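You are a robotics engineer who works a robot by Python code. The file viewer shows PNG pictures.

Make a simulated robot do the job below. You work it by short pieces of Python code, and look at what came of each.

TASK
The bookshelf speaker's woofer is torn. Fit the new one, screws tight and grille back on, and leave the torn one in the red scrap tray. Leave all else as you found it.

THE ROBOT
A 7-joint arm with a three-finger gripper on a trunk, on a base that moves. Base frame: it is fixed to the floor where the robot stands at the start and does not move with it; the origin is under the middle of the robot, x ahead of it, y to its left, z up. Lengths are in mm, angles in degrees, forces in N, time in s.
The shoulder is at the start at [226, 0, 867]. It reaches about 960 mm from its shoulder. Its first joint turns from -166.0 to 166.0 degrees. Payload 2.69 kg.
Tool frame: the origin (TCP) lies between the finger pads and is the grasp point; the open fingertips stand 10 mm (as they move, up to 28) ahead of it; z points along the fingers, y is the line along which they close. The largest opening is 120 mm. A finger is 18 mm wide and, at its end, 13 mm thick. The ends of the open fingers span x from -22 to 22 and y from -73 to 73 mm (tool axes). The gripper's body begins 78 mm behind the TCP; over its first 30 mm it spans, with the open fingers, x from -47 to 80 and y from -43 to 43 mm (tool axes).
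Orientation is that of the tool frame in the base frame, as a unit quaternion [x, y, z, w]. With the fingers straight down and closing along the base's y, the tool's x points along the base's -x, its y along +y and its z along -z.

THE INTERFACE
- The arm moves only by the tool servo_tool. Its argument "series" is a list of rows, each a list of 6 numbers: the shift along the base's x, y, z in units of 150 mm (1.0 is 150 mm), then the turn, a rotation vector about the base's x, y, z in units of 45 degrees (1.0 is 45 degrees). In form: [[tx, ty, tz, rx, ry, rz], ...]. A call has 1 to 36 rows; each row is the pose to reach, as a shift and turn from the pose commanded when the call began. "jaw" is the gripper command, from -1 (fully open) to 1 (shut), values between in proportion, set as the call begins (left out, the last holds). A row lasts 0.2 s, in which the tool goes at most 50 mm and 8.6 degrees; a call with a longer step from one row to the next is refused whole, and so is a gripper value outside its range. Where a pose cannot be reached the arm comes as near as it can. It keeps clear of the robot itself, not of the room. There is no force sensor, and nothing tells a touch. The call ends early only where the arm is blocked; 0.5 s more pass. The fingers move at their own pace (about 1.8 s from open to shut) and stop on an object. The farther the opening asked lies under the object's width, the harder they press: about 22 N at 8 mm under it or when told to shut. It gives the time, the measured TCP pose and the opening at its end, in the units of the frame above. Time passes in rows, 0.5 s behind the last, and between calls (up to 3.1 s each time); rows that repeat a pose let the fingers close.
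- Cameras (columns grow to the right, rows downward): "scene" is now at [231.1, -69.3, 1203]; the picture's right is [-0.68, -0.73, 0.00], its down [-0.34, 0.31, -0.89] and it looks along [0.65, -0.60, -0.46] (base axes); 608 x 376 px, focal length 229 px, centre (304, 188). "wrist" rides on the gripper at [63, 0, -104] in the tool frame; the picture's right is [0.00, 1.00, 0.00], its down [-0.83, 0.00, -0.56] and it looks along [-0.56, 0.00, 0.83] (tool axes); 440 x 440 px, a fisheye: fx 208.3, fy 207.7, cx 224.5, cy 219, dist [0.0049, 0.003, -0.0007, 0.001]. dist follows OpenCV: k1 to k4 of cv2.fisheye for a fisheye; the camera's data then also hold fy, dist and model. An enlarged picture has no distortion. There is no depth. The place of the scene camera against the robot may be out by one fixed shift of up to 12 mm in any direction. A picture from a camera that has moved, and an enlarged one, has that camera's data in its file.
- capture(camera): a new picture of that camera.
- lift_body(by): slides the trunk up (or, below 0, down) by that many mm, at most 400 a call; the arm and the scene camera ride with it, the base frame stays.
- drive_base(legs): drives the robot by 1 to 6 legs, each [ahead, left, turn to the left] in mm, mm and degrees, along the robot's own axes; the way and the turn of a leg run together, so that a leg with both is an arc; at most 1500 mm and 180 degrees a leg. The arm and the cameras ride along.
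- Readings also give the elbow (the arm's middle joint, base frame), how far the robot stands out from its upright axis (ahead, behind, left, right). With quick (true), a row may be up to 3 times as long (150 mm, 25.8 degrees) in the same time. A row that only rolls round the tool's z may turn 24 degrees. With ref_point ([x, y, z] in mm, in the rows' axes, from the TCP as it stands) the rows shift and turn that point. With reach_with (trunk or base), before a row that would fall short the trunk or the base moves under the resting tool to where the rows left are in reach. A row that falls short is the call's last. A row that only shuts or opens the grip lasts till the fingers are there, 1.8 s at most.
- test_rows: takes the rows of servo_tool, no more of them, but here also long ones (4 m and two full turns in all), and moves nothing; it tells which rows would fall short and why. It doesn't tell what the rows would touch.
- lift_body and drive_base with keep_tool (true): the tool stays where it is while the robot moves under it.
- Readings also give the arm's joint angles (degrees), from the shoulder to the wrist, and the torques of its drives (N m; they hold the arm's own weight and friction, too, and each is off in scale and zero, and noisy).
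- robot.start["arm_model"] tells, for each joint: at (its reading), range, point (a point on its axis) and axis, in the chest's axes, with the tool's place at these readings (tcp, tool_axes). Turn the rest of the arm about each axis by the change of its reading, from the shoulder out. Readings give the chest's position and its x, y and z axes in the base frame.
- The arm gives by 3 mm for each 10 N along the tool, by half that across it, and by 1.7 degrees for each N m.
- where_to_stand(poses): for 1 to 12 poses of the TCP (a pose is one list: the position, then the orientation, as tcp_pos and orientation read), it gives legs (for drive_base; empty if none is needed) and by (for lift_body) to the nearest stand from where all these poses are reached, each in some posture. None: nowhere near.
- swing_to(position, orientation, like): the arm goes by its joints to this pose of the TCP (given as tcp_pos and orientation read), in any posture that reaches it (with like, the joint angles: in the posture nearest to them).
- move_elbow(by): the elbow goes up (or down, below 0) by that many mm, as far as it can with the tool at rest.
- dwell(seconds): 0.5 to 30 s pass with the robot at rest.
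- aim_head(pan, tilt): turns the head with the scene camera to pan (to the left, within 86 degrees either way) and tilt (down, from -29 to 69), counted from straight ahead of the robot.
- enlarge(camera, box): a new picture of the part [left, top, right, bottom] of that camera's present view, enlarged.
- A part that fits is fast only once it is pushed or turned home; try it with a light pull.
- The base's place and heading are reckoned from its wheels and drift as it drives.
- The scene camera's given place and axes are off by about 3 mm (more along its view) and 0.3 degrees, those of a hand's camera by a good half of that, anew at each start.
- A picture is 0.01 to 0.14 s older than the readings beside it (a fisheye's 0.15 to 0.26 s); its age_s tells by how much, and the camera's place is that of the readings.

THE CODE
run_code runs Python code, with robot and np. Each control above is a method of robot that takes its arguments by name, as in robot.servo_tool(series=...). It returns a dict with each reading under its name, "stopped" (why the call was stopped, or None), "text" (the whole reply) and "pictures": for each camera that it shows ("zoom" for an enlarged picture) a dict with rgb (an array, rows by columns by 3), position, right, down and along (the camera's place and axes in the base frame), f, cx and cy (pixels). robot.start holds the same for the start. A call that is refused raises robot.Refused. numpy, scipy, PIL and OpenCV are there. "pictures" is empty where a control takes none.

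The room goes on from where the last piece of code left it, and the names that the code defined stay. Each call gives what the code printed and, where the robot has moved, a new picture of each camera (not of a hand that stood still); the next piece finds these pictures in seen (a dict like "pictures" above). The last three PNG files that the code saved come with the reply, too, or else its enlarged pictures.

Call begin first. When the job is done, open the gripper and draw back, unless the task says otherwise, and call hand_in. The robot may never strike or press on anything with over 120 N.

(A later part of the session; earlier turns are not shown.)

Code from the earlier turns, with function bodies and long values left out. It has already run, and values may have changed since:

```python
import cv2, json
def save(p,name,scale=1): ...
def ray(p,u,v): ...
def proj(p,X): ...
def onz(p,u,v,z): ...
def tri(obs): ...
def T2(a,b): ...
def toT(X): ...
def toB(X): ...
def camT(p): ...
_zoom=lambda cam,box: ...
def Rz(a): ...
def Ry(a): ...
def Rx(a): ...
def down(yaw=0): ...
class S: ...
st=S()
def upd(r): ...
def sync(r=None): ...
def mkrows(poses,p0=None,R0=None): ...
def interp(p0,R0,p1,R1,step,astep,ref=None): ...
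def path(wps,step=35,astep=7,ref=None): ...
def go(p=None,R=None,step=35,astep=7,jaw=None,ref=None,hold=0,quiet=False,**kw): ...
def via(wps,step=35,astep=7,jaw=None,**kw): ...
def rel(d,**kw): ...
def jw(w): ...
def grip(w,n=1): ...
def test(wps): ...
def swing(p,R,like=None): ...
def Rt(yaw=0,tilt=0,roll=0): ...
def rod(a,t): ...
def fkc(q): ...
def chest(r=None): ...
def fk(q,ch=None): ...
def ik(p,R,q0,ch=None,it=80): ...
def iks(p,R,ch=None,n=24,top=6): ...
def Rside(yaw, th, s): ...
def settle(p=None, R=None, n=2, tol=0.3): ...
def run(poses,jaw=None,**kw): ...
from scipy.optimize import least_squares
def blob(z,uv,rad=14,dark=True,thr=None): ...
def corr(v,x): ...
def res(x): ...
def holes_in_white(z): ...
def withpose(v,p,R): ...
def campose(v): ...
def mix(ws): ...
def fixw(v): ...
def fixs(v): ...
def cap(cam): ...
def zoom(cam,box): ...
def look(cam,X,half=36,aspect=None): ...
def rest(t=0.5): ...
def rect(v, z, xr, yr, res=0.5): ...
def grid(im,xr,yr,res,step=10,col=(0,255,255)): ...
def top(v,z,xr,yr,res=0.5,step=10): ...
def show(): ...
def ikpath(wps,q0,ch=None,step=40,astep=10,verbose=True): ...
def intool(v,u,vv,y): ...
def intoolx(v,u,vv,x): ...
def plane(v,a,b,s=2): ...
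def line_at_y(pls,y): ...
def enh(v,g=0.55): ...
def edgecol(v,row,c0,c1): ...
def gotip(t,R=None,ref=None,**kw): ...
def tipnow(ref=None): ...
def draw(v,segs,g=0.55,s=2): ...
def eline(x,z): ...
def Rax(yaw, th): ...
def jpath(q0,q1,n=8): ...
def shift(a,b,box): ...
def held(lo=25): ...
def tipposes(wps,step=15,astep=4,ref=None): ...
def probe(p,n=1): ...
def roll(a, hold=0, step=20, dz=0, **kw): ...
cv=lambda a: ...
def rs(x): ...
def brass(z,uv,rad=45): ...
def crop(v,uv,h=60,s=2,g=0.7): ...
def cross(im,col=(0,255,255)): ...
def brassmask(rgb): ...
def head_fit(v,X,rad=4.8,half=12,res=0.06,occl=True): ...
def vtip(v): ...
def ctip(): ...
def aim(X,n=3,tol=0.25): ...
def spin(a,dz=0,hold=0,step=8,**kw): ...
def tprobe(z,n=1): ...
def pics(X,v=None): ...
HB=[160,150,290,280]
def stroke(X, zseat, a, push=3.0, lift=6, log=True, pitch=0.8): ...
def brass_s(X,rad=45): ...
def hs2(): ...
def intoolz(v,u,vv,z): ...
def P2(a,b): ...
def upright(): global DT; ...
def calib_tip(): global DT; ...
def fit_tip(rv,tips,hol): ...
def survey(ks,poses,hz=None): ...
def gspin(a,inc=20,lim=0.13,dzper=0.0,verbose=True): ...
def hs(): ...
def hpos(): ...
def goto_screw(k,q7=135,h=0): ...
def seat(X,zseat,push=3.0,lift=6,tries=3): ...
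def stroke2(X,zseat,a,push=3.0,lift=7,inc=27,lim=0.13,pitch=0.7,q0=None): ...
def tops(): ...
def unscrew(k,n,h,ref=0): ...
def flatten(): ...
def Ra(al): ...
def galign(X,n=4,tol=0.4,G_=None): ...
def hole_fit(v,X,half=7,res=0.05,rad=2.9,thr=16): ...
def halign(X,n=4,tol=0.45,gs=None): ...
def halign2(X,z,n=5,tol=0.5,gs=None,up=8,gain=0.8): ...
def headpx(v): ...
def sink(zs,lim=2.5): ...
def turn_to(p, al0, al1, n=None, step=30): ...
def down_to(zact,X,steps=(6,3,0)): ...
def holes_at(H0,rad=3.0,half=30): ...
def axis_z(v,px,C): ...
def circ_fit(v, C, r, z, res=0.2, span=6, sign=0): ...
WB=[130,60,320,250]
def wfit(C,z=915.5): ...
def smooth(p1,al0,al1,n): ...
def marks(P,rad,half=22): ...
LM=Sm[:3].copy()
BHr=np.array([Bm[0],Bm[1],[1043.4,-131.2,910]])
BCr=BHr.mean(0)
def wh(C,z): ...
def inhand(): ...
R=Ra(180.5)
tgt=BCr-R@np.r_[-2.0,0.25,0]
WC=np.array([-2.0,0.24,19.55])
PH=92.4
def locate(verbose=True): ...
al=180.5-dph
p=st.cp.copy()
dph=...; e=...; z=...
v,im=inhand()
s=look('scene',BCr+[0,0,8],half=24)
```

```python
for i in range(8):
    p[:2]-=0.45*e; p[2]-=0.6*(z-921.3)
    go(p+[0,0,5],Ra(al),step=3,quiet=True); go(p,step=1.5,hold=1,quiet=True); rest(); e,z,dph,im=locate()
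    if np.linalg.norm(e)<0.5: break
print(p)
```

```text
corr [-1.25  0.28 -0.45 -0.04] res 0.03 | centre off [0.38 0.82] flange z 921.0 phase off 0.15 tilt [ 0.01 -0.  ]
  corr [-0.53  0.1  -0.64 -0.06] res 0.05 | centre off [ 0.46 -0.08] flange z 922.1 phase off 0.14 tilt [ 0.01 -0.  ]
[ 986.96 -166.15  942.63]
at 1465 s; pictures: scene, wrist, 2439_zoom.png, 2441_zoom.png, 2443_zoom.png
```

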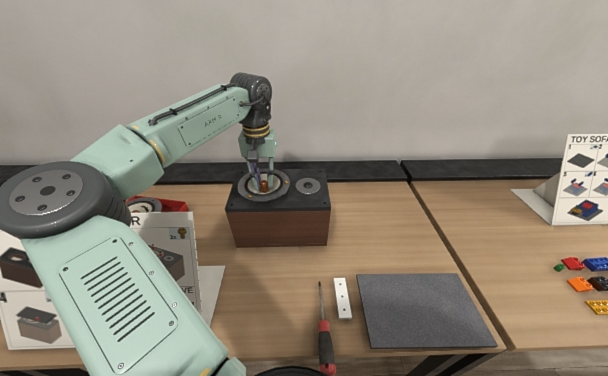

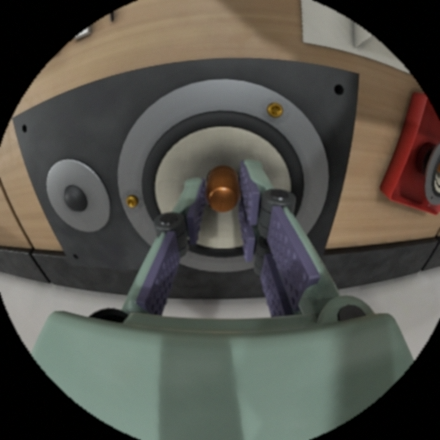

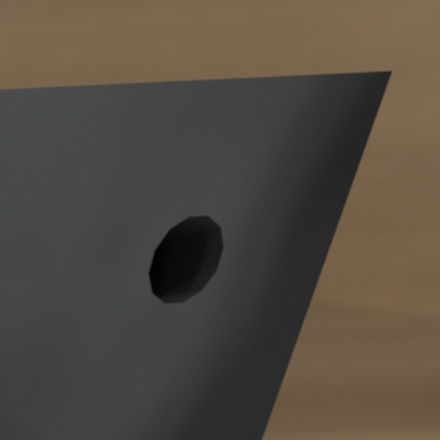

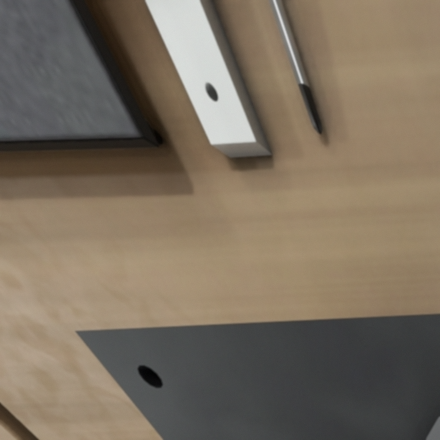

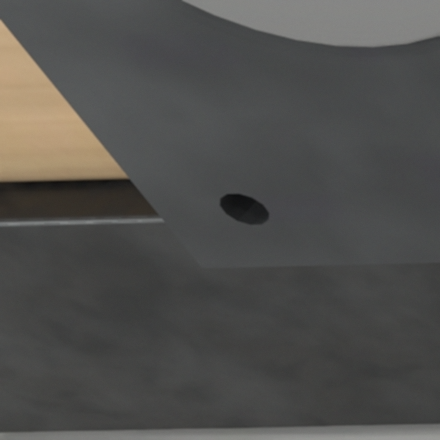

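```python
def screwviews():
    v=cap('wrist'); out=[]
    for t in [(-5.1,-64.5,17),(55.1,30,17)]:
        P=v['tp']+v['tR']@np.array(t); vv=look('wrist',P,half=24); out.append(enh(vv)[70:370,70:370])
    return np.vstack(out)
ims=[screwviews()]; t1=st.tau.copy()
for k in range(3):
    p[2]-=1.5; p[0]-=0.1; go(p,step=1.5,hold=1,quiet=True); rest(); e,z,dph,im=locate(); print('   ',(st.tau-t1).round(2)); ims.append(screwviews())
    if (st.tau-t1)[1]<-2: break
save(np.hstack(ims),'a.png',1.2)
```

```text
corr [ 0.08 -0.1  -0.4  -0.03] res 0.07 | centre off [ 0.14 -0.06] flange z 921.0 phase off 0.16 tilt [ 0. -0.]
    [ 0.16 -0.19  0.1  -0.18  0.    0.02  0.  ]
  corr [ 0.66 -0.22 -1.07 -0.01] res 0.10 | centre off [0.66 0.09] flange z 919.4 phase off 0.15 tilt [ 0. -0.]
    [0.2  0.04 0.07 0.   0.   0.01 0.02]
  corr [-0.4  -0.37 -0.45 -0.02] res 0.04 | centre off [0.25 0.24] flange z 917.5 phase off 0.14 tilt [ 0. -0.]
    [ 0.13 -0.05  0.05 -0.09 -0.01  0.02  0.02]
at 1469 s; pictures: scene, wrist, a.png
```

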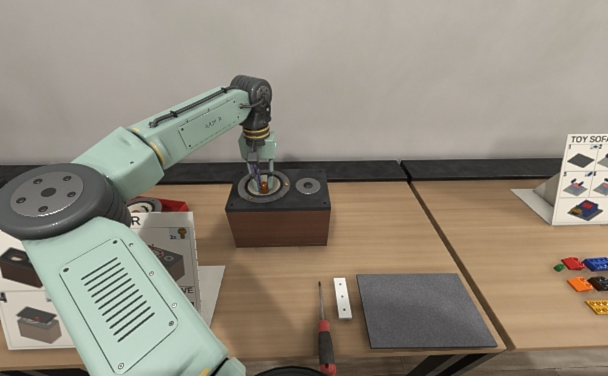

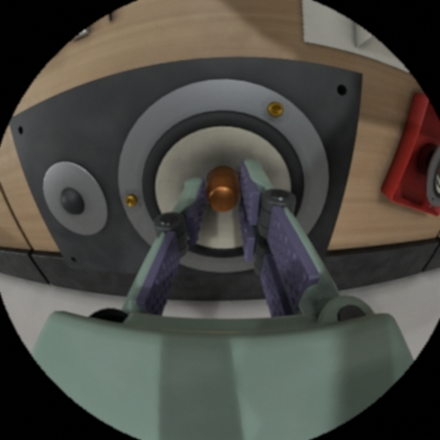

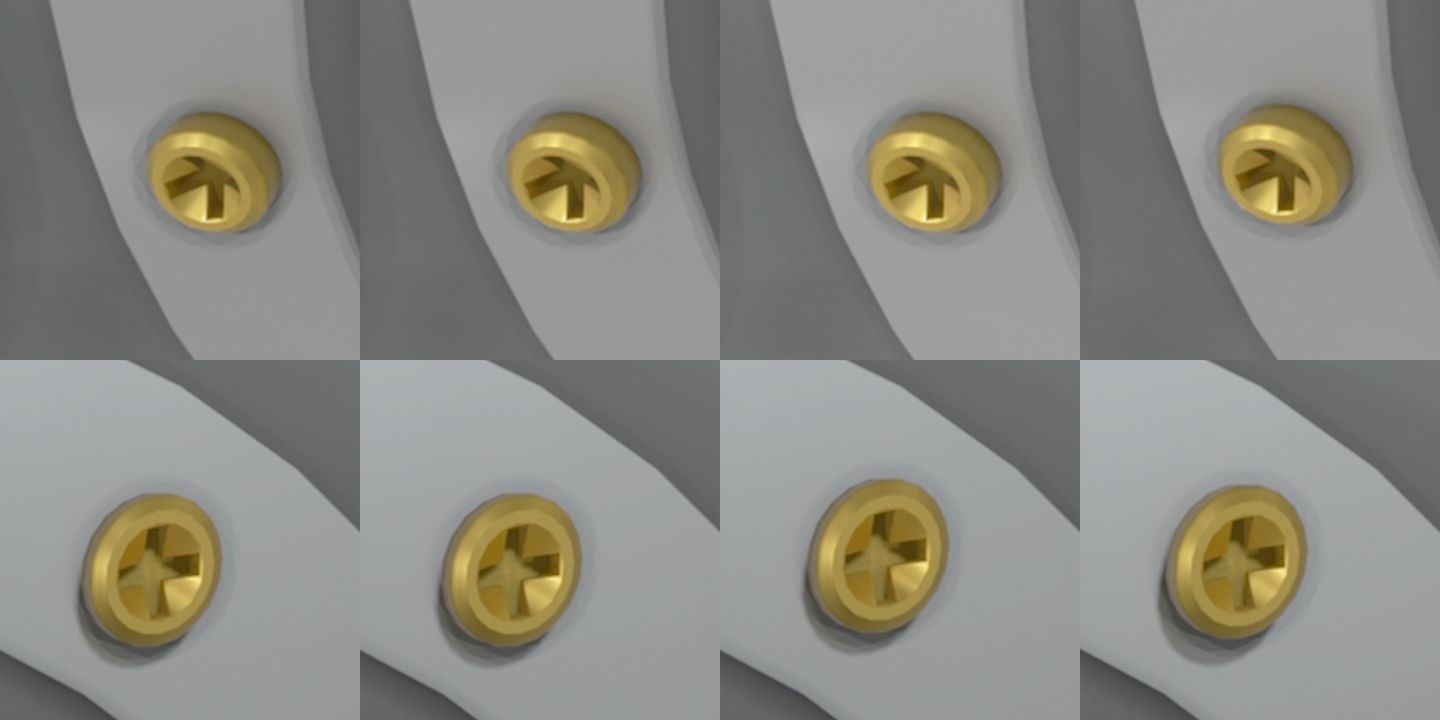

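```python
ims=[ims[-1]]
for k in range(5):
    p[2]-=1.3; go(p,step=1.5,hold=1,quiet=True); rest(); e,z,dph,im=locate(); print('   ',p.round(1),(st.tau-t1).round(2)); ims.append(screwviews())
    if (st.tau-t1)[1]<-3: break
save(np.hstack(ims),'a.png',1.0)
s=look('scene',BCr+[0,0,8],half=24); save(enh(s),'b.png',1.5)
```

```text
corr [ 0.17  0.27 -1.35 -0.08] res 0.08 | centre off [0.45 0.09] flange z 916.1 phase off 0.13 tilt [ 0. -0.]
    [ 986.7 -166.2  936.8] [-0.1  -0.07  0.2  -0.33  0.15  0.06  0.01]
  corr [ 0.24  0.35 -1.36 -0.06] res 0.18 | centre off [ 0.57 -0.03] flange z 914.9 phase off 0.16 tilt [ 0. -0.]
    [ 986.7 -166.2  935.5] [-0.04  0.03  0.17 -0.04  0.28  0.18  0.  ]
  corr [ 0.05  0.86 -0.86 -0.07] res 0.15 | centre off [-0.09  0.13] flange z 914.1 phase off 0.16 tilt [ 0.01 -0.  ]
    [ 986.7 -166.2  934.2] [-0.09 -0.75  0.81  0.61 -0.02 -0.1  -0.03]
  corr [-0.04  0.85 -0.8  -0.12] res 0.07 | centre off [-0.15  0.13] flange z 914.1 phase off 0.17 tilt [ 0.01 -0.  ]
    [ 986.7 -166.2  932.9] [ 0.18 -3.04  2.21  0.46 -0.14 -0.01  0.13]
at 1473 s; pictures: scene, wrist, a.png, b.png
```

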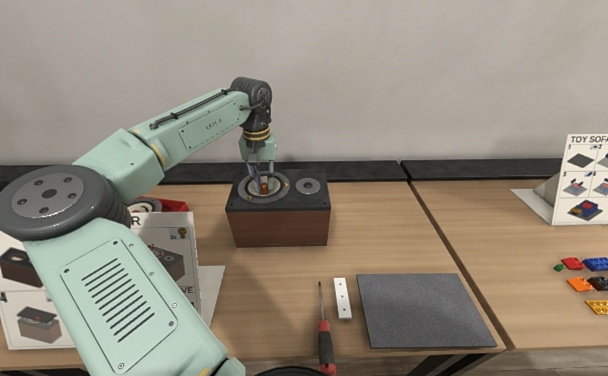

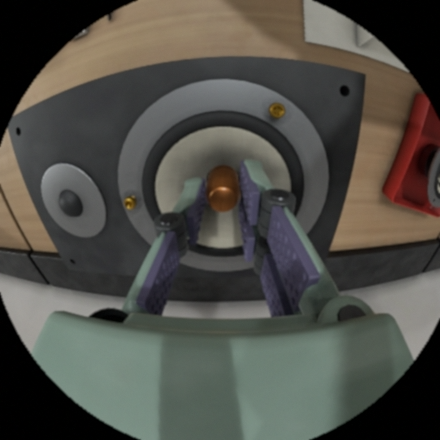

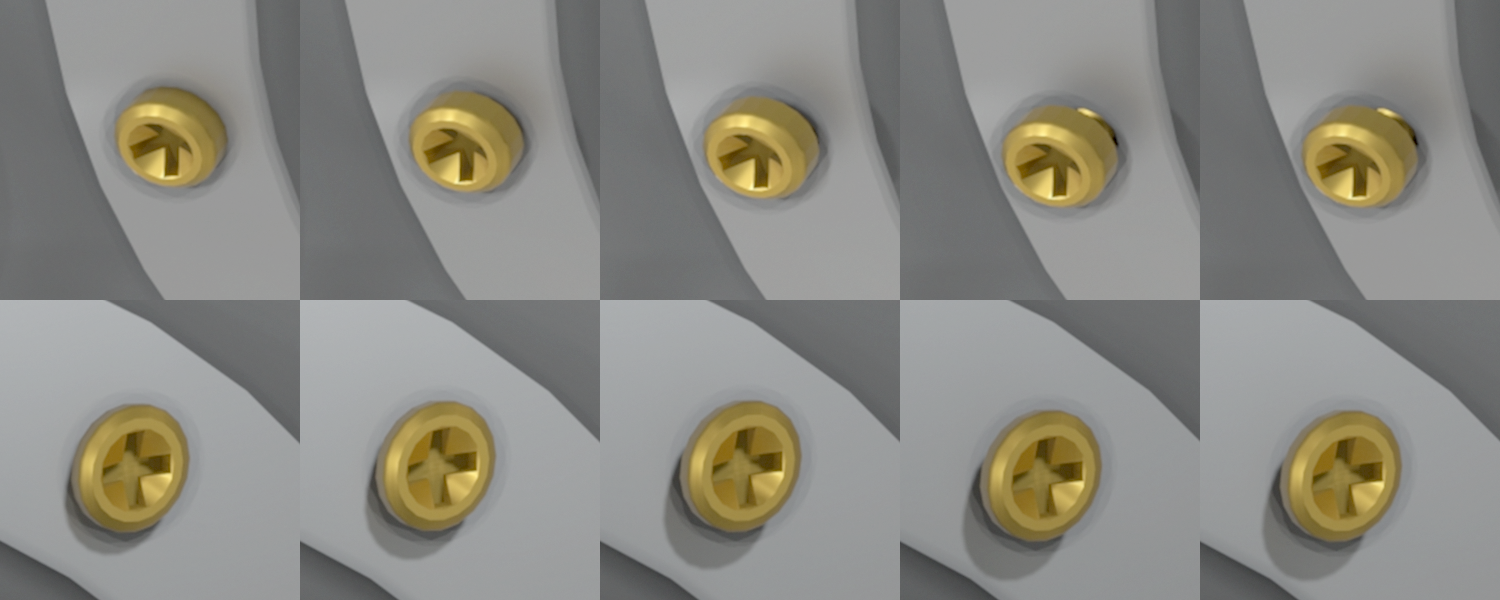

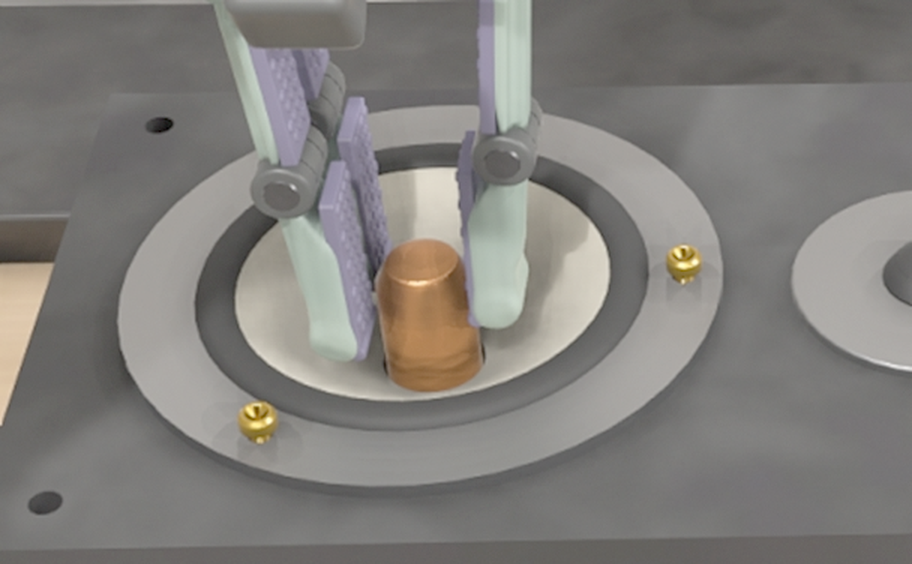

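```python
p[2]-=2; go(p,step=1,hold=2,quiet=True); rest(); e,z,dph,im=locate(); print('   ',p.round(1),(st.tau-t1).round(2)); v,im=inhand()
p[2]=934.3; go(p,step=1.5,hold=2,quiet=True); rest(); print('   ',p.round(1),st.p.round(1),(st.tau-t1).round(2))
p[2]=935.2; go(p,step=1.5,hold=1,quiet=True); rest(); print('   ',p.round(1),st.p.round(1),(st.tau-t1).round(2))
grip(28.5,4); rest(); print(st.tau-t1); v,h,xy=wh(BCr,915.5)
rel([0,0,15],step=4,quiet=True); rel([0,0,40],step=15,hold=1,jaw=None); grip(90,6); rest()
s=look('scene',BCr+[0,0,8],half=24); save(enh(s),'b.png',1.5)
v=look('wrist',BCr,half=80); save(enh(v),'a.png',1.5)
```

```text
corr [-0.22  0.08 -0.93 -0.16] res 0.13 | centre off [-0.16  0.04] flange z 914.2 phase off 0.17 tilt [ 0.01 -0.  ]
    [ 986.7 -166.2  930.9] [ 0.22 -4.71  3.81  1.06 -0.2  -0.05  0.09]
  rim in tool [-1.83  0.22 19.56] r 45.89
  screw in tool [ -6.82 -66.86  18.6 ] R 67.26 phase-al 94.24
  screw in tool [55.   31.13 17.84] R 64.71 phase-al 91.46
    [ 986.7 -166.2  934.3] [ 985.  -167.1  935.6] [-0.04 -0.95  0.43  0.01 -0.08  0.02  0.03]
    [ 986.7 -166.2  935.2] [ 986.5 -167.   934.7] [ 0.1  -0.37  0.12  0.02  0.    0.    0.  ]
t 1478.7 p [ 986.8 -167.   934.8] err [ 0.2 -0.8 -0.4] rerr [-0.1 -0.  -0. ] w 27.8 q [ -57.  106.   85.   89. -106.  -95.  -32.] elb [ 662.   -6. 1130.] 
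[ 0.07 -2.41  2.53  0.59  0.   -0.01  0.  ]
   centre [ 987.66 -166.84   45.77] 83 in tool [-1.4   0.35 19.76] tp [ 986.2 -167.1  935.3]
     h 20.24  xy -1.65 0.35 [20.37 -9.09 -2.28  0.    0.  ]
t 1482.1 p [ 987.5 -167.   989.8] err [ 0.8 -0.8 -0.4] rerr [-0.1 -0.  -0. ] w 27.8 q [ -56.  110.   82.   84. -109.  -99.  -30.] elb [ 668.  -17. 1158.] 
t 1484.3 p [ 987.5 -167.1  989.6] err [ 0.9 -0.9 -0.6] rerr [-0.1 -0.  -0. ] w 89.5 q [ -56.  110.   82.   84. -109.  -99.  -31.] elb [ 668.  -17. 1158.]
at 1485 s; pictures: scene, wrist, b.png, a.png
```

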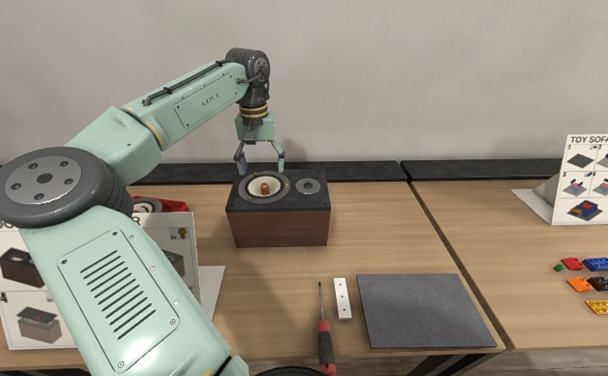

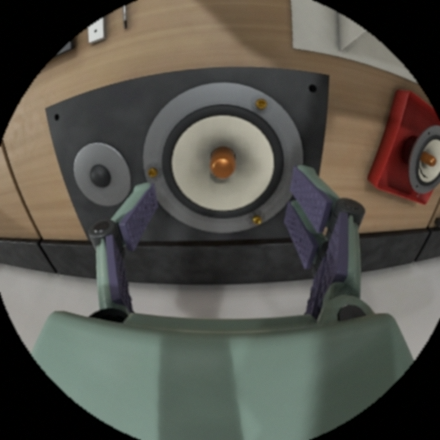

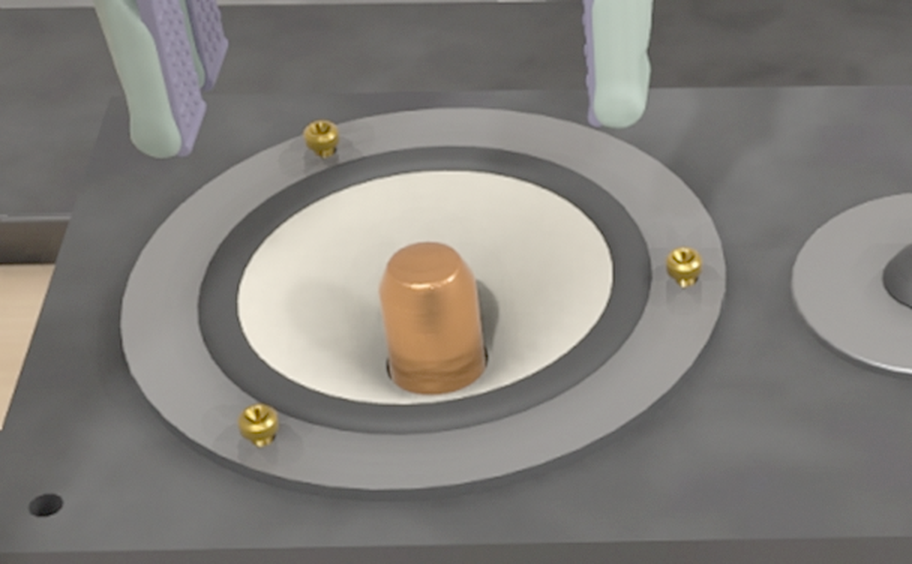

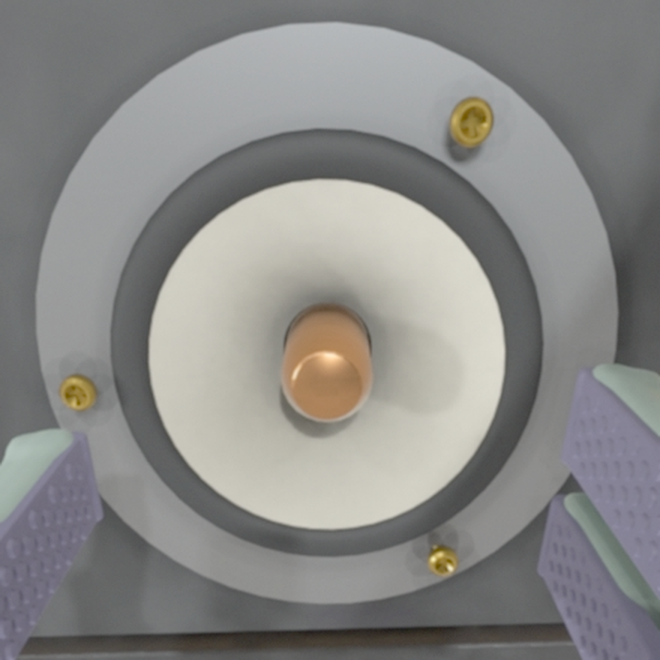

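```python
SC=np.column_stack([BHr[:,:2],[919.6]*3])
ims=[enh(look('scene',X,half=7,aspect=1)) for X in SC]; 
ims=[cv2.resize(i,(440,440)) for i in ims]
def heads():
    out=[];im=[];vs=[]
    for X in SC:
        v=look('wrist',X,half=18); vv={k:y for k,y in v.items() if k!='tp'}; c,i=head_fit(vv,X,rad=4.6); out.append(c); im.append(enh(v)); vs.append(v)
    return np.array(out),np.hstack(im),vs
go([1000,-166,975],hold=1,jaw=jw(115)); grip(115,3); rest(); Ha,ia,vsa=heads()
turn_to([985,-150,975],180.3,90); rest(); Hb,ib,vsb=heads()
print((Ha-SC).round(2)); print((Hb-SC).round(2))
for k in range(3):
    A=[];b=[]
    for c,v in [(Ha[k],vsa[k]),(Hb[k],vsb[k])]:
        d=c-v['position']; d/=np.linalg.norm(d); M=np.eye(3)-np.outer(d,d); A.append(M); b.append(M@v['position'])
    print(k,np.linalg.lstsq(np.vstack(A),np.concatenate(b),rcond=None)[0].round(2))
save(np.vstack([np.hstack(ims),ia,ib]),'a.png',1)
```

```text
t 1485.7 p [1001.4 -166.9  972.8] err [ 1.4 -0.9 -2.2] rerr [-0.   0.1 -0. ] w 114.7 q [ -54.  109.   84.   82. -108.  -98.  -30.] elb [ 675.  -20. 1150.] 
t 1486.3 p [1001.3 -167.   972.8] err [ 1.3 -1.  -2.2] rerr [-0.1 -0.  -0. ] w 114.7 q [ -54.  109.   84.   82. -108.  -98.  -30.] elb [ 675.  -18. 1148.] 
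t 1489.8 p [ 985.9 -150.6  974. ] err [ 0.9 -0.6 -1. ] rerr [-0.1 -0.2 -0.3] w 114.7 q [ -57.  103.   77.   85. -102. -104.   60.] elb [ 668.   -6. 1114.] 
[[-0.09 -0.25  0.  ]
 [-0.52 -0.06  0.  ]
 [-0.41 -0.17  0.  ]]
[[-1.02 -0.74  0.  ]
 [-1.39 -0.6   0.  ]
 [-1.21 -0.74  0.  ]]
0 [ 990.43 -230.5   921.36]
1 [ 930.41 -136.63  921.16]
2 [1041.82 -131.64  921.1 ]
at 1490 s; pictures: scene, wrist, a.png
```

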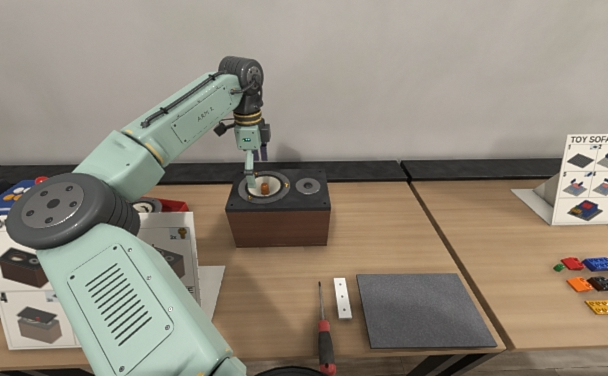

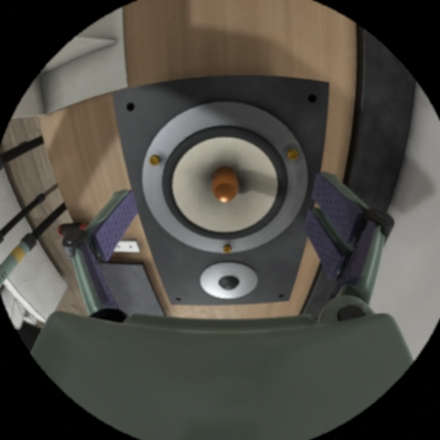

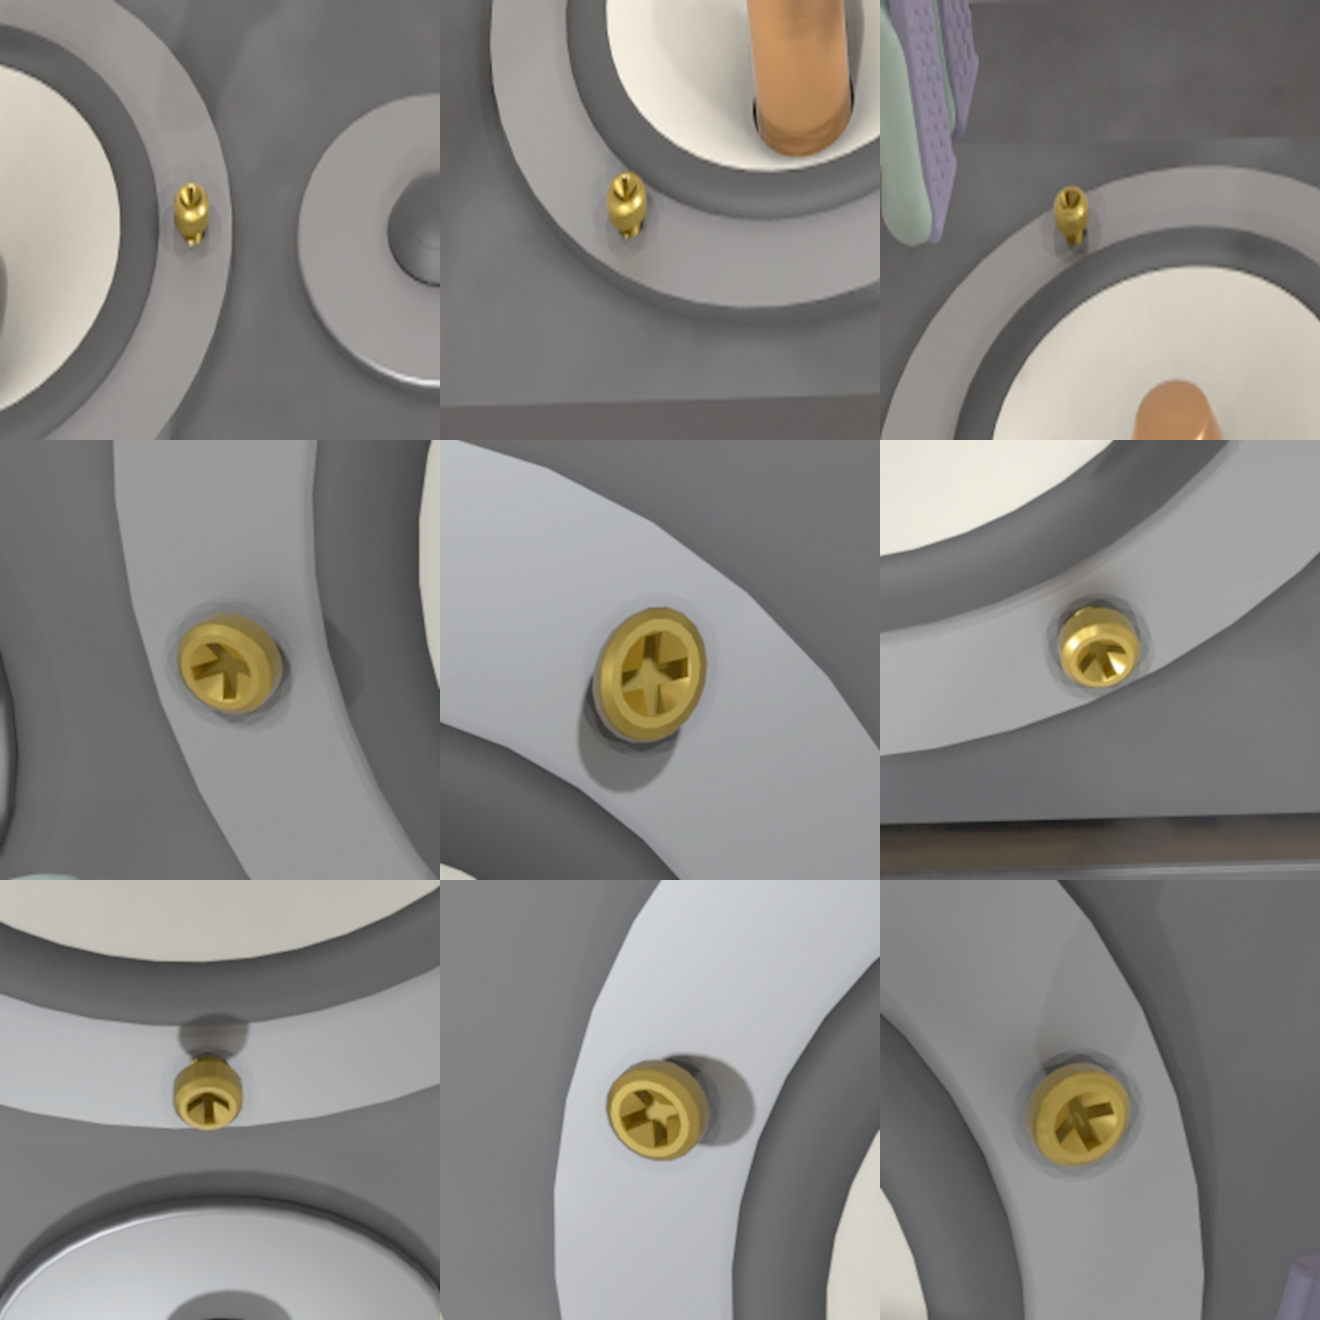

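```python
p=st.cp.copy(); p[2]=1010; go(p,step=20,jaw=jw(70),quiet=True)
turn_to([830,-345,1010],90,0)
go([720,-335,930],step=25,hold=1); rest()
v=look('wrist',[690,-330,755],half=110)
save(top(v,755,(570,820),(-420,-260),0.3,10),'a.png')
```

```text
t 1494.4 p [ 829.  -343.  1008.2] err [-1.   2.  -1.8] rerr [-0.   0.1 -0.4] w 70.1 q [ -52.  106.   65.  116. -116. -104.  110.] elb [ 685.  -26. 1140.] 
t 1496.1 p [ 718.2 -336.1  929.3] err [-1.8 -1.1 -0.7] rerr [-0.1 -0.  -0.2] w 70.1 q [ -62.  101.   65.  142. -116.  -96.   97.] elb [ 647.   13. 1109.]
at 1497 s; pictures: scene, wrist, a.png
```

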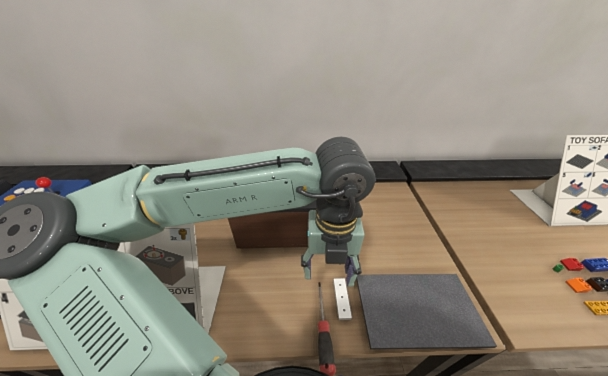

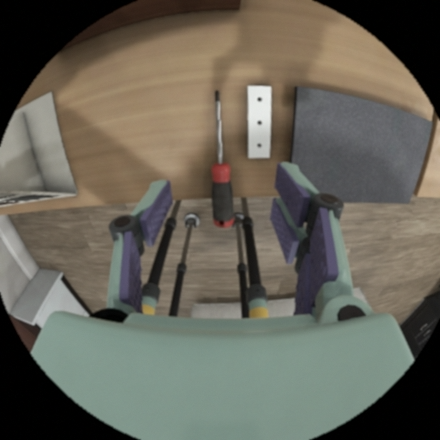

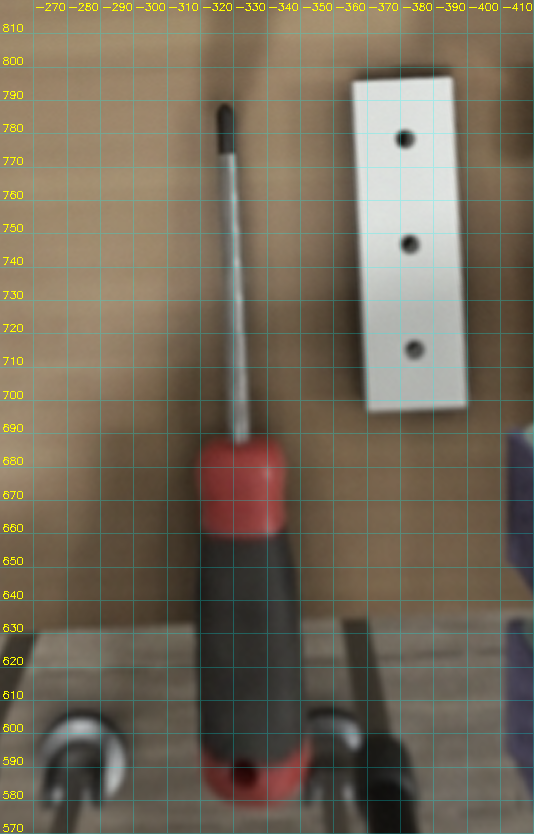

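```python
DT0=np.array([0,0,182.3])
go([830,-345,1000],down(180),step=30,hold=1,quiet=True)
r=robot.drive_base(legs=[[-270,0,0]],keep_tool=True); sync(r); show()
ps=tipposes([([720,-335,825],Rax(0,65))],step=20,astep=5,ref=DT0); run(ps+[ps[-1]]); show()
r=robot.drive_base(legs=[[-220,0,0]],keep_tool=True); sync(r); show(); print(chest()[0])
ps=tipposes([([720,-335,825],Rax(0,40)),([692,-338,821],Rax(2,2.7)@Rz(-15))],step=20,astep=5,ref=DT0); run(ps+[ps[-1]]); show(); rest()
g1=look('wrist',[600,-335,760],half=50); save(enh(g1),'a.png',1.5)
```

```text
t 1504.1 p [ 825.7 -340.4 1000.7] err [0. 0. 0.] rerr [0. 0. 0.] w 70.1 q [ -20.  106.   82.   50.  -97. -106.  149.] elb [ 515. -192. 1129.] 
t 1506.7 p [ 642.5 -334.9  988.8] err [-0.4  0.1 -1.4] rerr [-0.1 -0.  -0.2] w 70.1 q [-55. 104.  68. 123. -90. -91. 111.] elb [ 399.  -11. 1125.] 
t 1511.6 p [ 643.1 -336.8  990. ] err [0. 0. 0.] rerr [0. 0. 0.] w 70.1 q [-33. 103.  79.  76. -83. -85. 138.] elb [ 269. -118. 1116.] 
[-140.87 -285.67 1026.6 ]
t 1514.8 p [ 509.8 -344.9  827.7] err [-0.2 -0.6 -1.9] rerr [0.  0.1 0.3] w 70.1 q [-59.  69. 114. 129.  30. -78.  71.] elb [156. -18. 882.]
at 1515 s; pictures: scene, wrist, a.png
```

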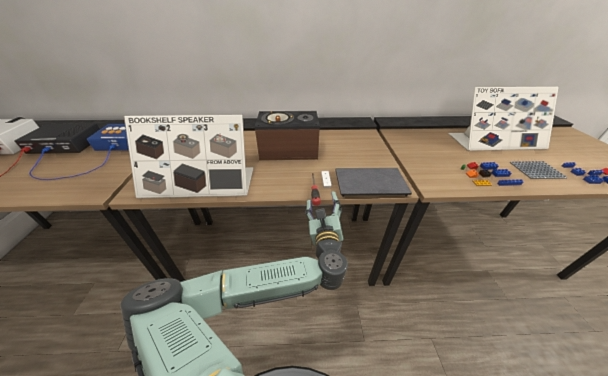

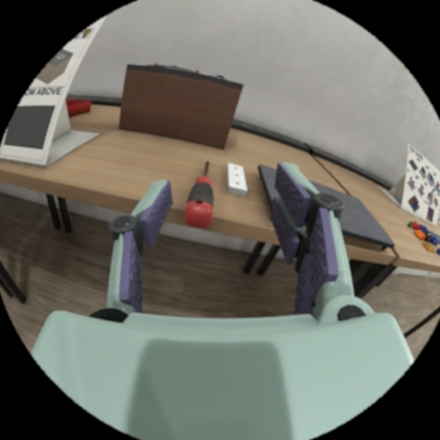

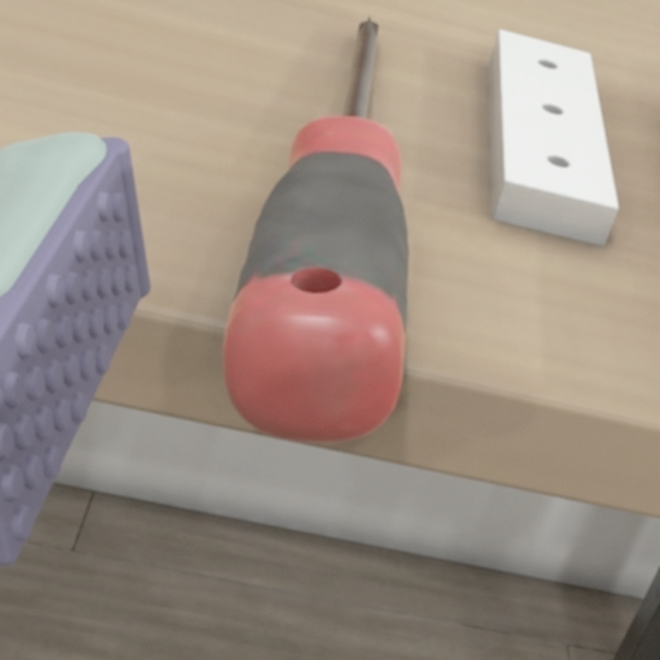

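```python
RA=Rax(2.2,2.7)@Rz(-15)
go([540,-338,762],RA,step=15,hold=1,jaw=jw(50)); rest()
g2=look('wrist',[610,-335,765],half=55); save(enh(g2),'a.png',1.5)
```

```text
t 1516.9 p [ 542.3 -340.9  762.6] err [ 2.3 -2.9  0.6] rerr [ 0.  0. -0.] w 50.0 q [-57.  65. 118. 117.  36. -72.  64.] elb [159. -30. 861.]
at 1517 s; pictures: scene, wrist, a.png
```

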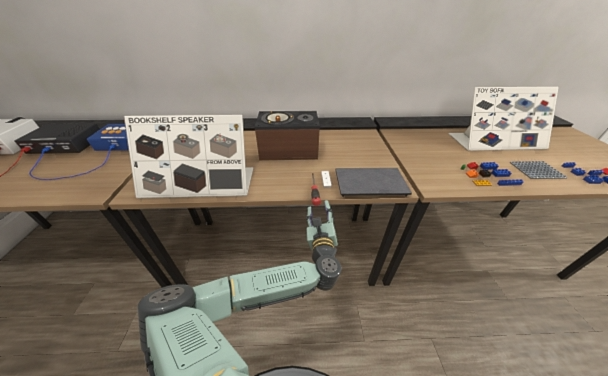

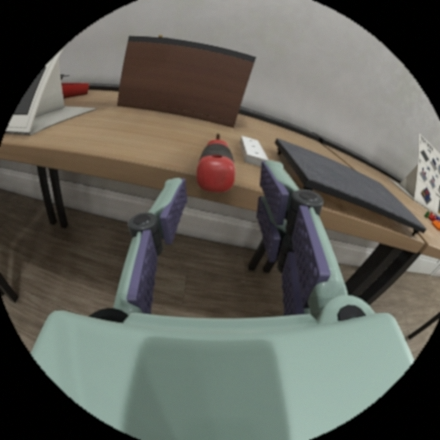

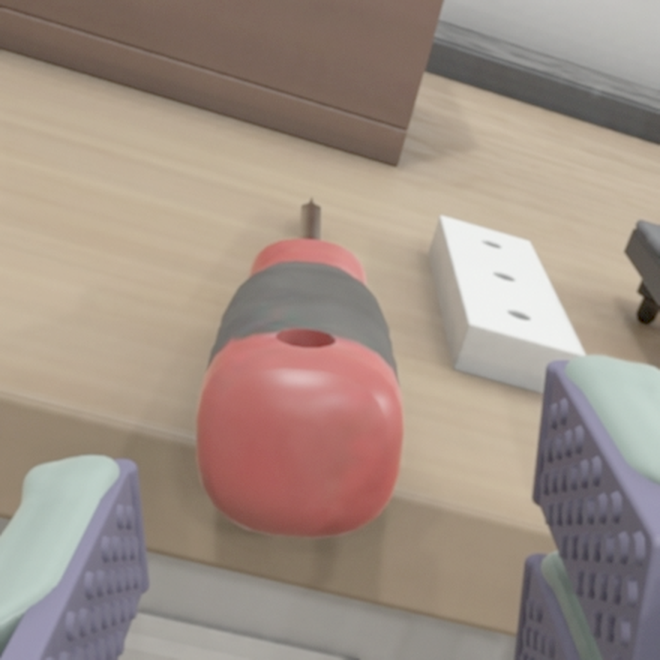

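```python
Hh,r1=tri([(g1,316/1.5,279/1.5),(g2,306/1.5,338/1.5)]); Tp,r2=tri([(g1,369/1.5,21/1.5),(g2,311/1.5,203/1.5)])
print('hole',Hh.round(1),r1.round(2),'tip',Tp.round(1),r2.round(2))
Bk,r3=tri([(g1,559/1.5,161/1.5),(g2,519/1.5,314/1.5)]); print('block hole',Bk.round(1),r3.round(2))
for v,px in [(g1,(180,322)),(g1,(560,398)),(g2,(100,418)),(g2,(480,512))]: print('edge',onz(v,px[0]/1.5,px[1]/1.5,741).round(1))
ax=Hh+[0,-3.4,-14.7]; d=Tp-ax; print('axis',ax.round(1),'len',np.linalg.norm(d)+13.5,'yaw',np.degrees(np.arctan2(d[1],d[0])),'pitch',np.degrees(np.arctan2(-d[2],d[0])))
```

```text
hole [ 596.8 -329.1  772.8] [0.55 0.55] tip [ 780.1 -321.6  749.1] [0.55 0.55]
block hole [ 707.9 -378.3  754.9] [0.29 0.29]
edge [ 619.3 -303.9  741. ]
edge [ 626.  -382.4  741. ]
edge [ 619.7 -298.3  741. ]
edge [ 623.6 -368.9  741. ]
axis [ 596.8 -332.5  758.1] len 197.38766802106002 yaw 3.3992039692489784 pitch 2.831103372084399
at 1517 s; pictures: none, as the robot has not moved
```

```python
RA=Rax(2.5,2.7)@Rz(-15)
def axp(x): return np.array([x,-332.4+(x-598)*np.tan(np.radians(2.5)),759.3-(x-607)*np.tan(np.radians(2.7))])
off=np.array([-1.5,2.0,-0.5])
go(axp(550)+off,RA,step=8,hold=1); rest(); off=off-0.7*(st.p-axp(550)); 
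go(axp(575)+off,RA,step=6,hold=1,jaw=jw(46)); rest(); off=off-0.7*(st.p-axp(575)); 
go(axp(590)+off,RA,step=5,hold=1); rest(); print(st.p-axp(590),st.tau); t0=st.tau.copy()
g3=zoom('wrist',HB); g4=zoom('wrist',[130,100,320,290])
save(np.hstack([enh(g3),enh(g4)]),'a.png',1.5)
```

```text
t 1518.0 p [ 548.4 -334.9  762.2] err [-0.1 -2.4  0.7] rerr [ 0.1  0.1 -0.1] w 50.0 q [-57.  66. 118. 116.  36. -70.  64.] elb [159. -31. 864.] 
t 1520.2 p [ 575.4 -332.1  759.9] err [ 0.7 -0.9 -0.3] rerr [0.1 0.  0.1] w 45.7 q [-55.  66. 115. 112.  34. -68.  63.] elb [170. -41. 862.] 
t 1521.6 p [ 590.9 -333.1  760. ] err [ 1.4 -1.6 -0.2] rerr [0. 0. 0.] w 45.7 q [-53.  66. 114. 109.  34. -66.  63.] elb [177. -45. 866.] 
[ 0.57 -0.5  -0.2 ] [ 0.56 15.4  -9.    4.55  1.51 -0.35 -0.01]
at 1522 s; pictures: scene, wrist, a.png
```

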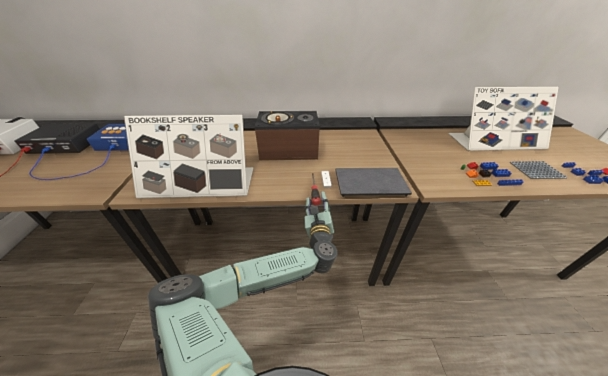

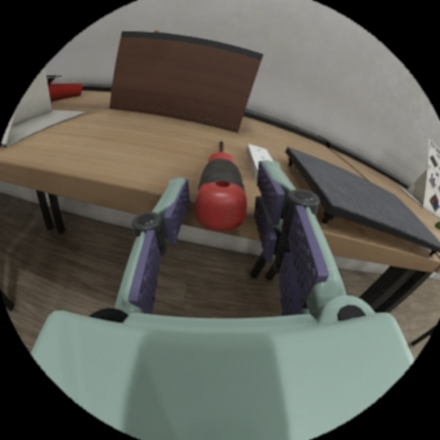

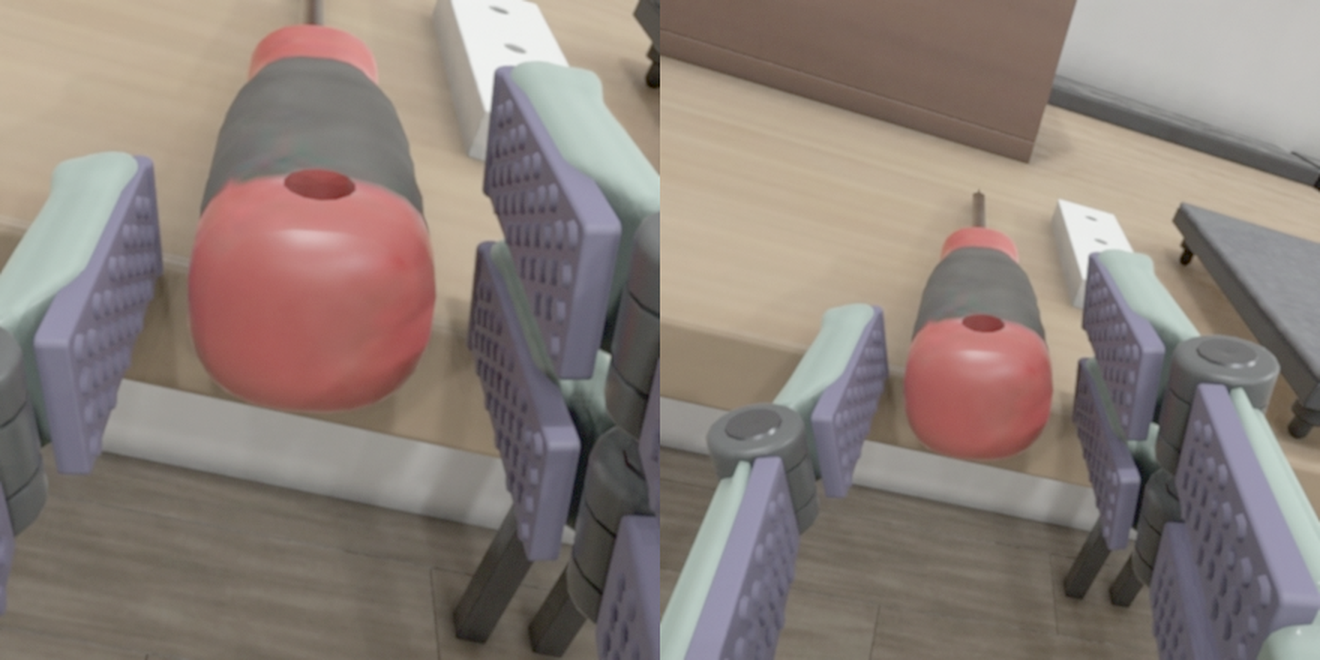

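```python
Hh,r1=tri([(g1,316/1.5,279/1.5),(g2,306/1.5,338/1.5),(g3,320/1.5,185/1.5)]); print(Hh.round(1),r1.round(2))
Hh2,r1=tri([(g1,316/1.5,279/1.5),(g3,320/1.5,185/1.5)]); print(Hh2.round(1),r1.round(2))
off=off+[-0.4,1.2,0.2]
for x in [594,597,600,603,606]:
    go(axp(x)+off,RA,step=3,hold=1,quiet=True); rest(); d=st.tau-t0; print(x,(st.p-axp(x)).round(1),d.round(2))
    if np.abs(d[[0,3]]).max()>1.2 or abs(d[1])>1.5: break
g5=zoom('wrist',HB); save(enh(g5),'a.png',1.5)
```

```text
[ 597.  -329.   772.4] [0.55 0.7  0.57]
[ 600.1 -328.7  770.6] [0.36 0.36]
594 [0.1 1.4 0.6] [-0.1   0.16 -0.1   0.02  0.04 -0.03 -0.02]
597 [-0.5  1.9  0.6] [-0.26 -0.08 -0.07 -0.22  0.02 -0.01 -0.02]
600 [-0.6  0.7  1.4] [-0.2   0.69 -0.13 -0.37  0.03 -0.02 -0.03]
603 [-0.6  2.3  1.4] [-0.09  0.84 -0.18 -0.06  0.04 -0.02 -0.03]
606 [-0.9  1.3  1.7] [-0.09  0.58 -0.24 -0.31  0.01 -0.04 -0.04]
at 1528 s; pictures: scene, wrist, a.png
```

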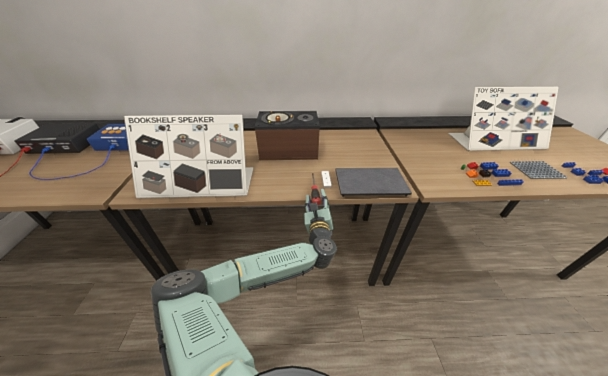

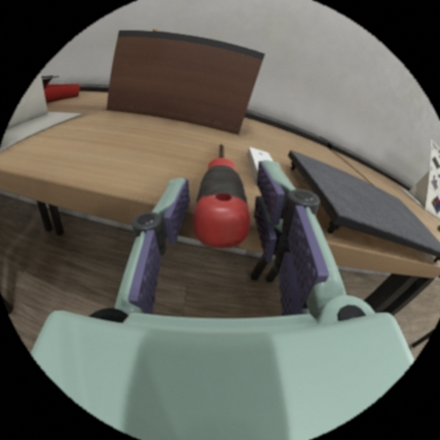

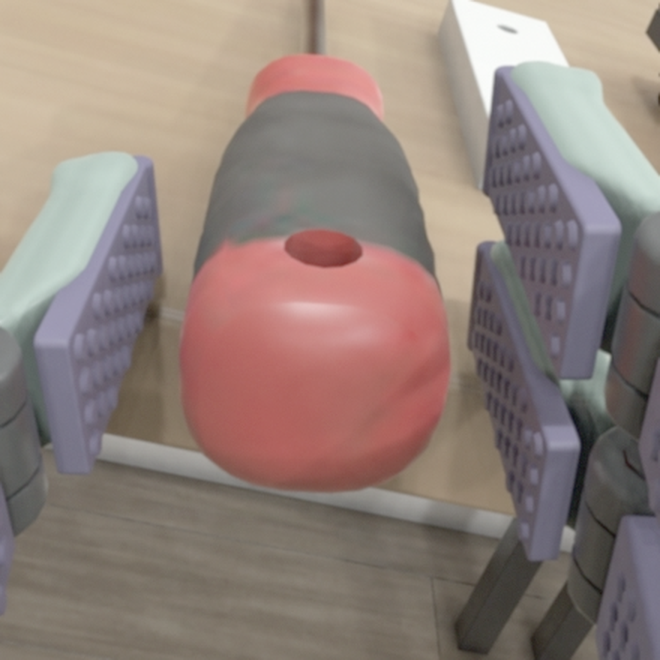

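```python
Hh3,r1=tri([(g1,316/1.5,279/1.5),(g3,320/1.5,185/1.5),(g5,323/1.5,247/1.5)]); print(Hh3.round(1),r1.round(2),'in tool',(g5['tR'].T@(Hh3-g5['tp'])).round(1))
t0=st.tau.copy()
for k in range(3):
    rel([0.3,-0.2,-1.3],step=2,hold=1,quiet=True); rest(); d=st.tau-t0; print(st.p.round(1),d.round(2))
    if d[1]<-1.3 or st.p[2]<758: break
g6=zoom('wrist',HB); save(enh(g6),'a.png',1.5); print(hpos())
```

```text
[ 599.4 -328.8  771.3] [0.33 0.6  0.63] in tool [ 9.9  0.5 -5.8]
[ 604.9 -330.4  759.5] [ 0.02  0.17  0.12 -0.04 -0.04  0.01  0.  ]
[ 604.9 -330.3  759.2] [ 0.24 -0.76  1.46 -0.4  -0.62  0.13 -0.06]
[ 604.7 -331.   758.5] [ 0.75 -2.22  2.78 -0.98 -1.43  0.7  -0.22]
(141, 316)
at 1531 s; pictures: scene, wrist, a.png
```

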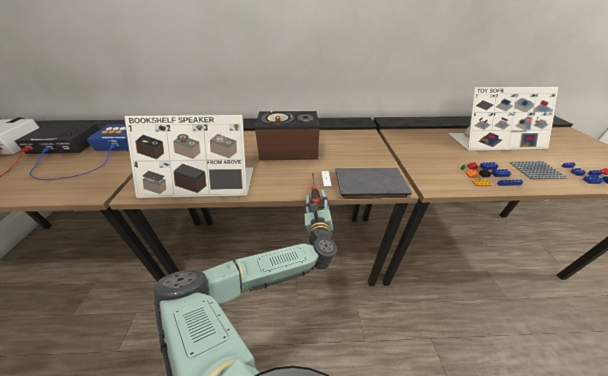

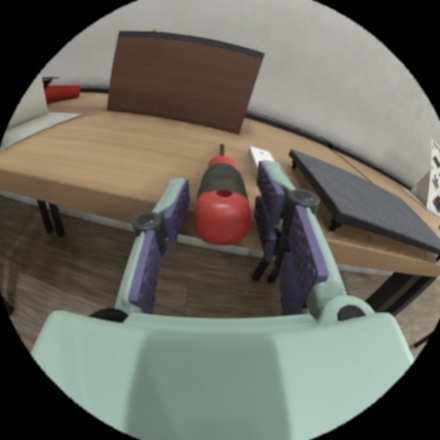

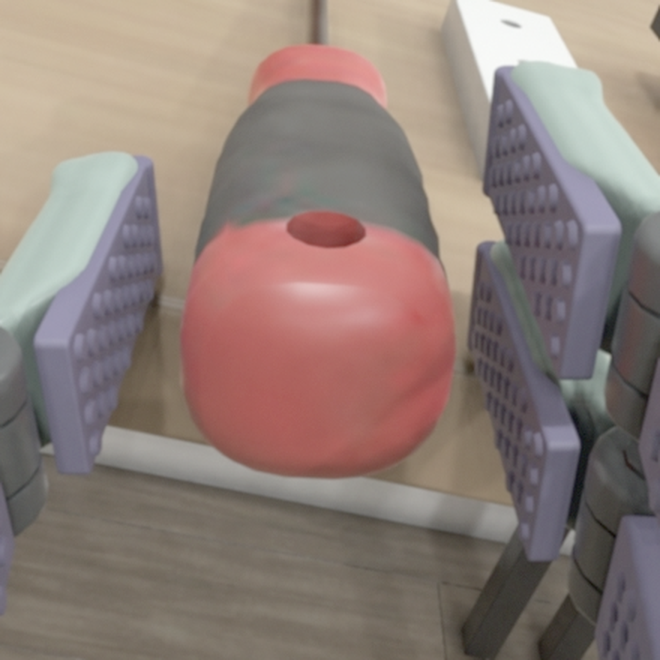

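```python
rel([0,0.3,2.8],step=2,hold=1,quiet=True); grip(38.5,3); rest(); t0=st.tau.copy()
rel([3.2,0.15,-0.3],step=2,hold=1); rest(); print((st.tau-t0).round(2),hpos())
for k in range(3):
    rel([0,0,-1.1],step=2,hold=1,quiet=True); rest(); d=st.tau-t0; print(st.p.round(1),d.round(2),hpos())
    if d[4]<-0.3 or st.p[2]<757.5: break
g6=zoom('wrist',HB); save(enh(g6),'a.png',1.5)
```

```text
t 1533.1 p [ 605.  -330.1  758.3] err [-1.  -0.2 -0.3] rerr [0.1 0.  0.1] w 38.8 q [-51.  66. 113. 106.  33. -65.  62.] elb [186. -48. 871.] 
t 1534.3 p [ 608.7 -331.6  758.3] err [-0.6 -1.8  0. ] rerr [0.1 0.  0.1] w 38.8 q [-51.  66. 113. 106.  33. -65.  62.] elb [184. -48. 869.] 
[-0.01  0.25 -0.04 -0.04  0.01  0.    0.04] (152, 332)
[ 607.7 -331.6  758.4] [-0.13  0.16 -0.04 -0.01 -0.04  0.02  0.03] (147, 328)
[ 608.8 -330.8  758.1] [ 0.02 -0.71  1.28 -0.67 -0.54  0.19 -0.05] (148, 330)
at 1537 s; pictures: scene, wrist, a.png
```

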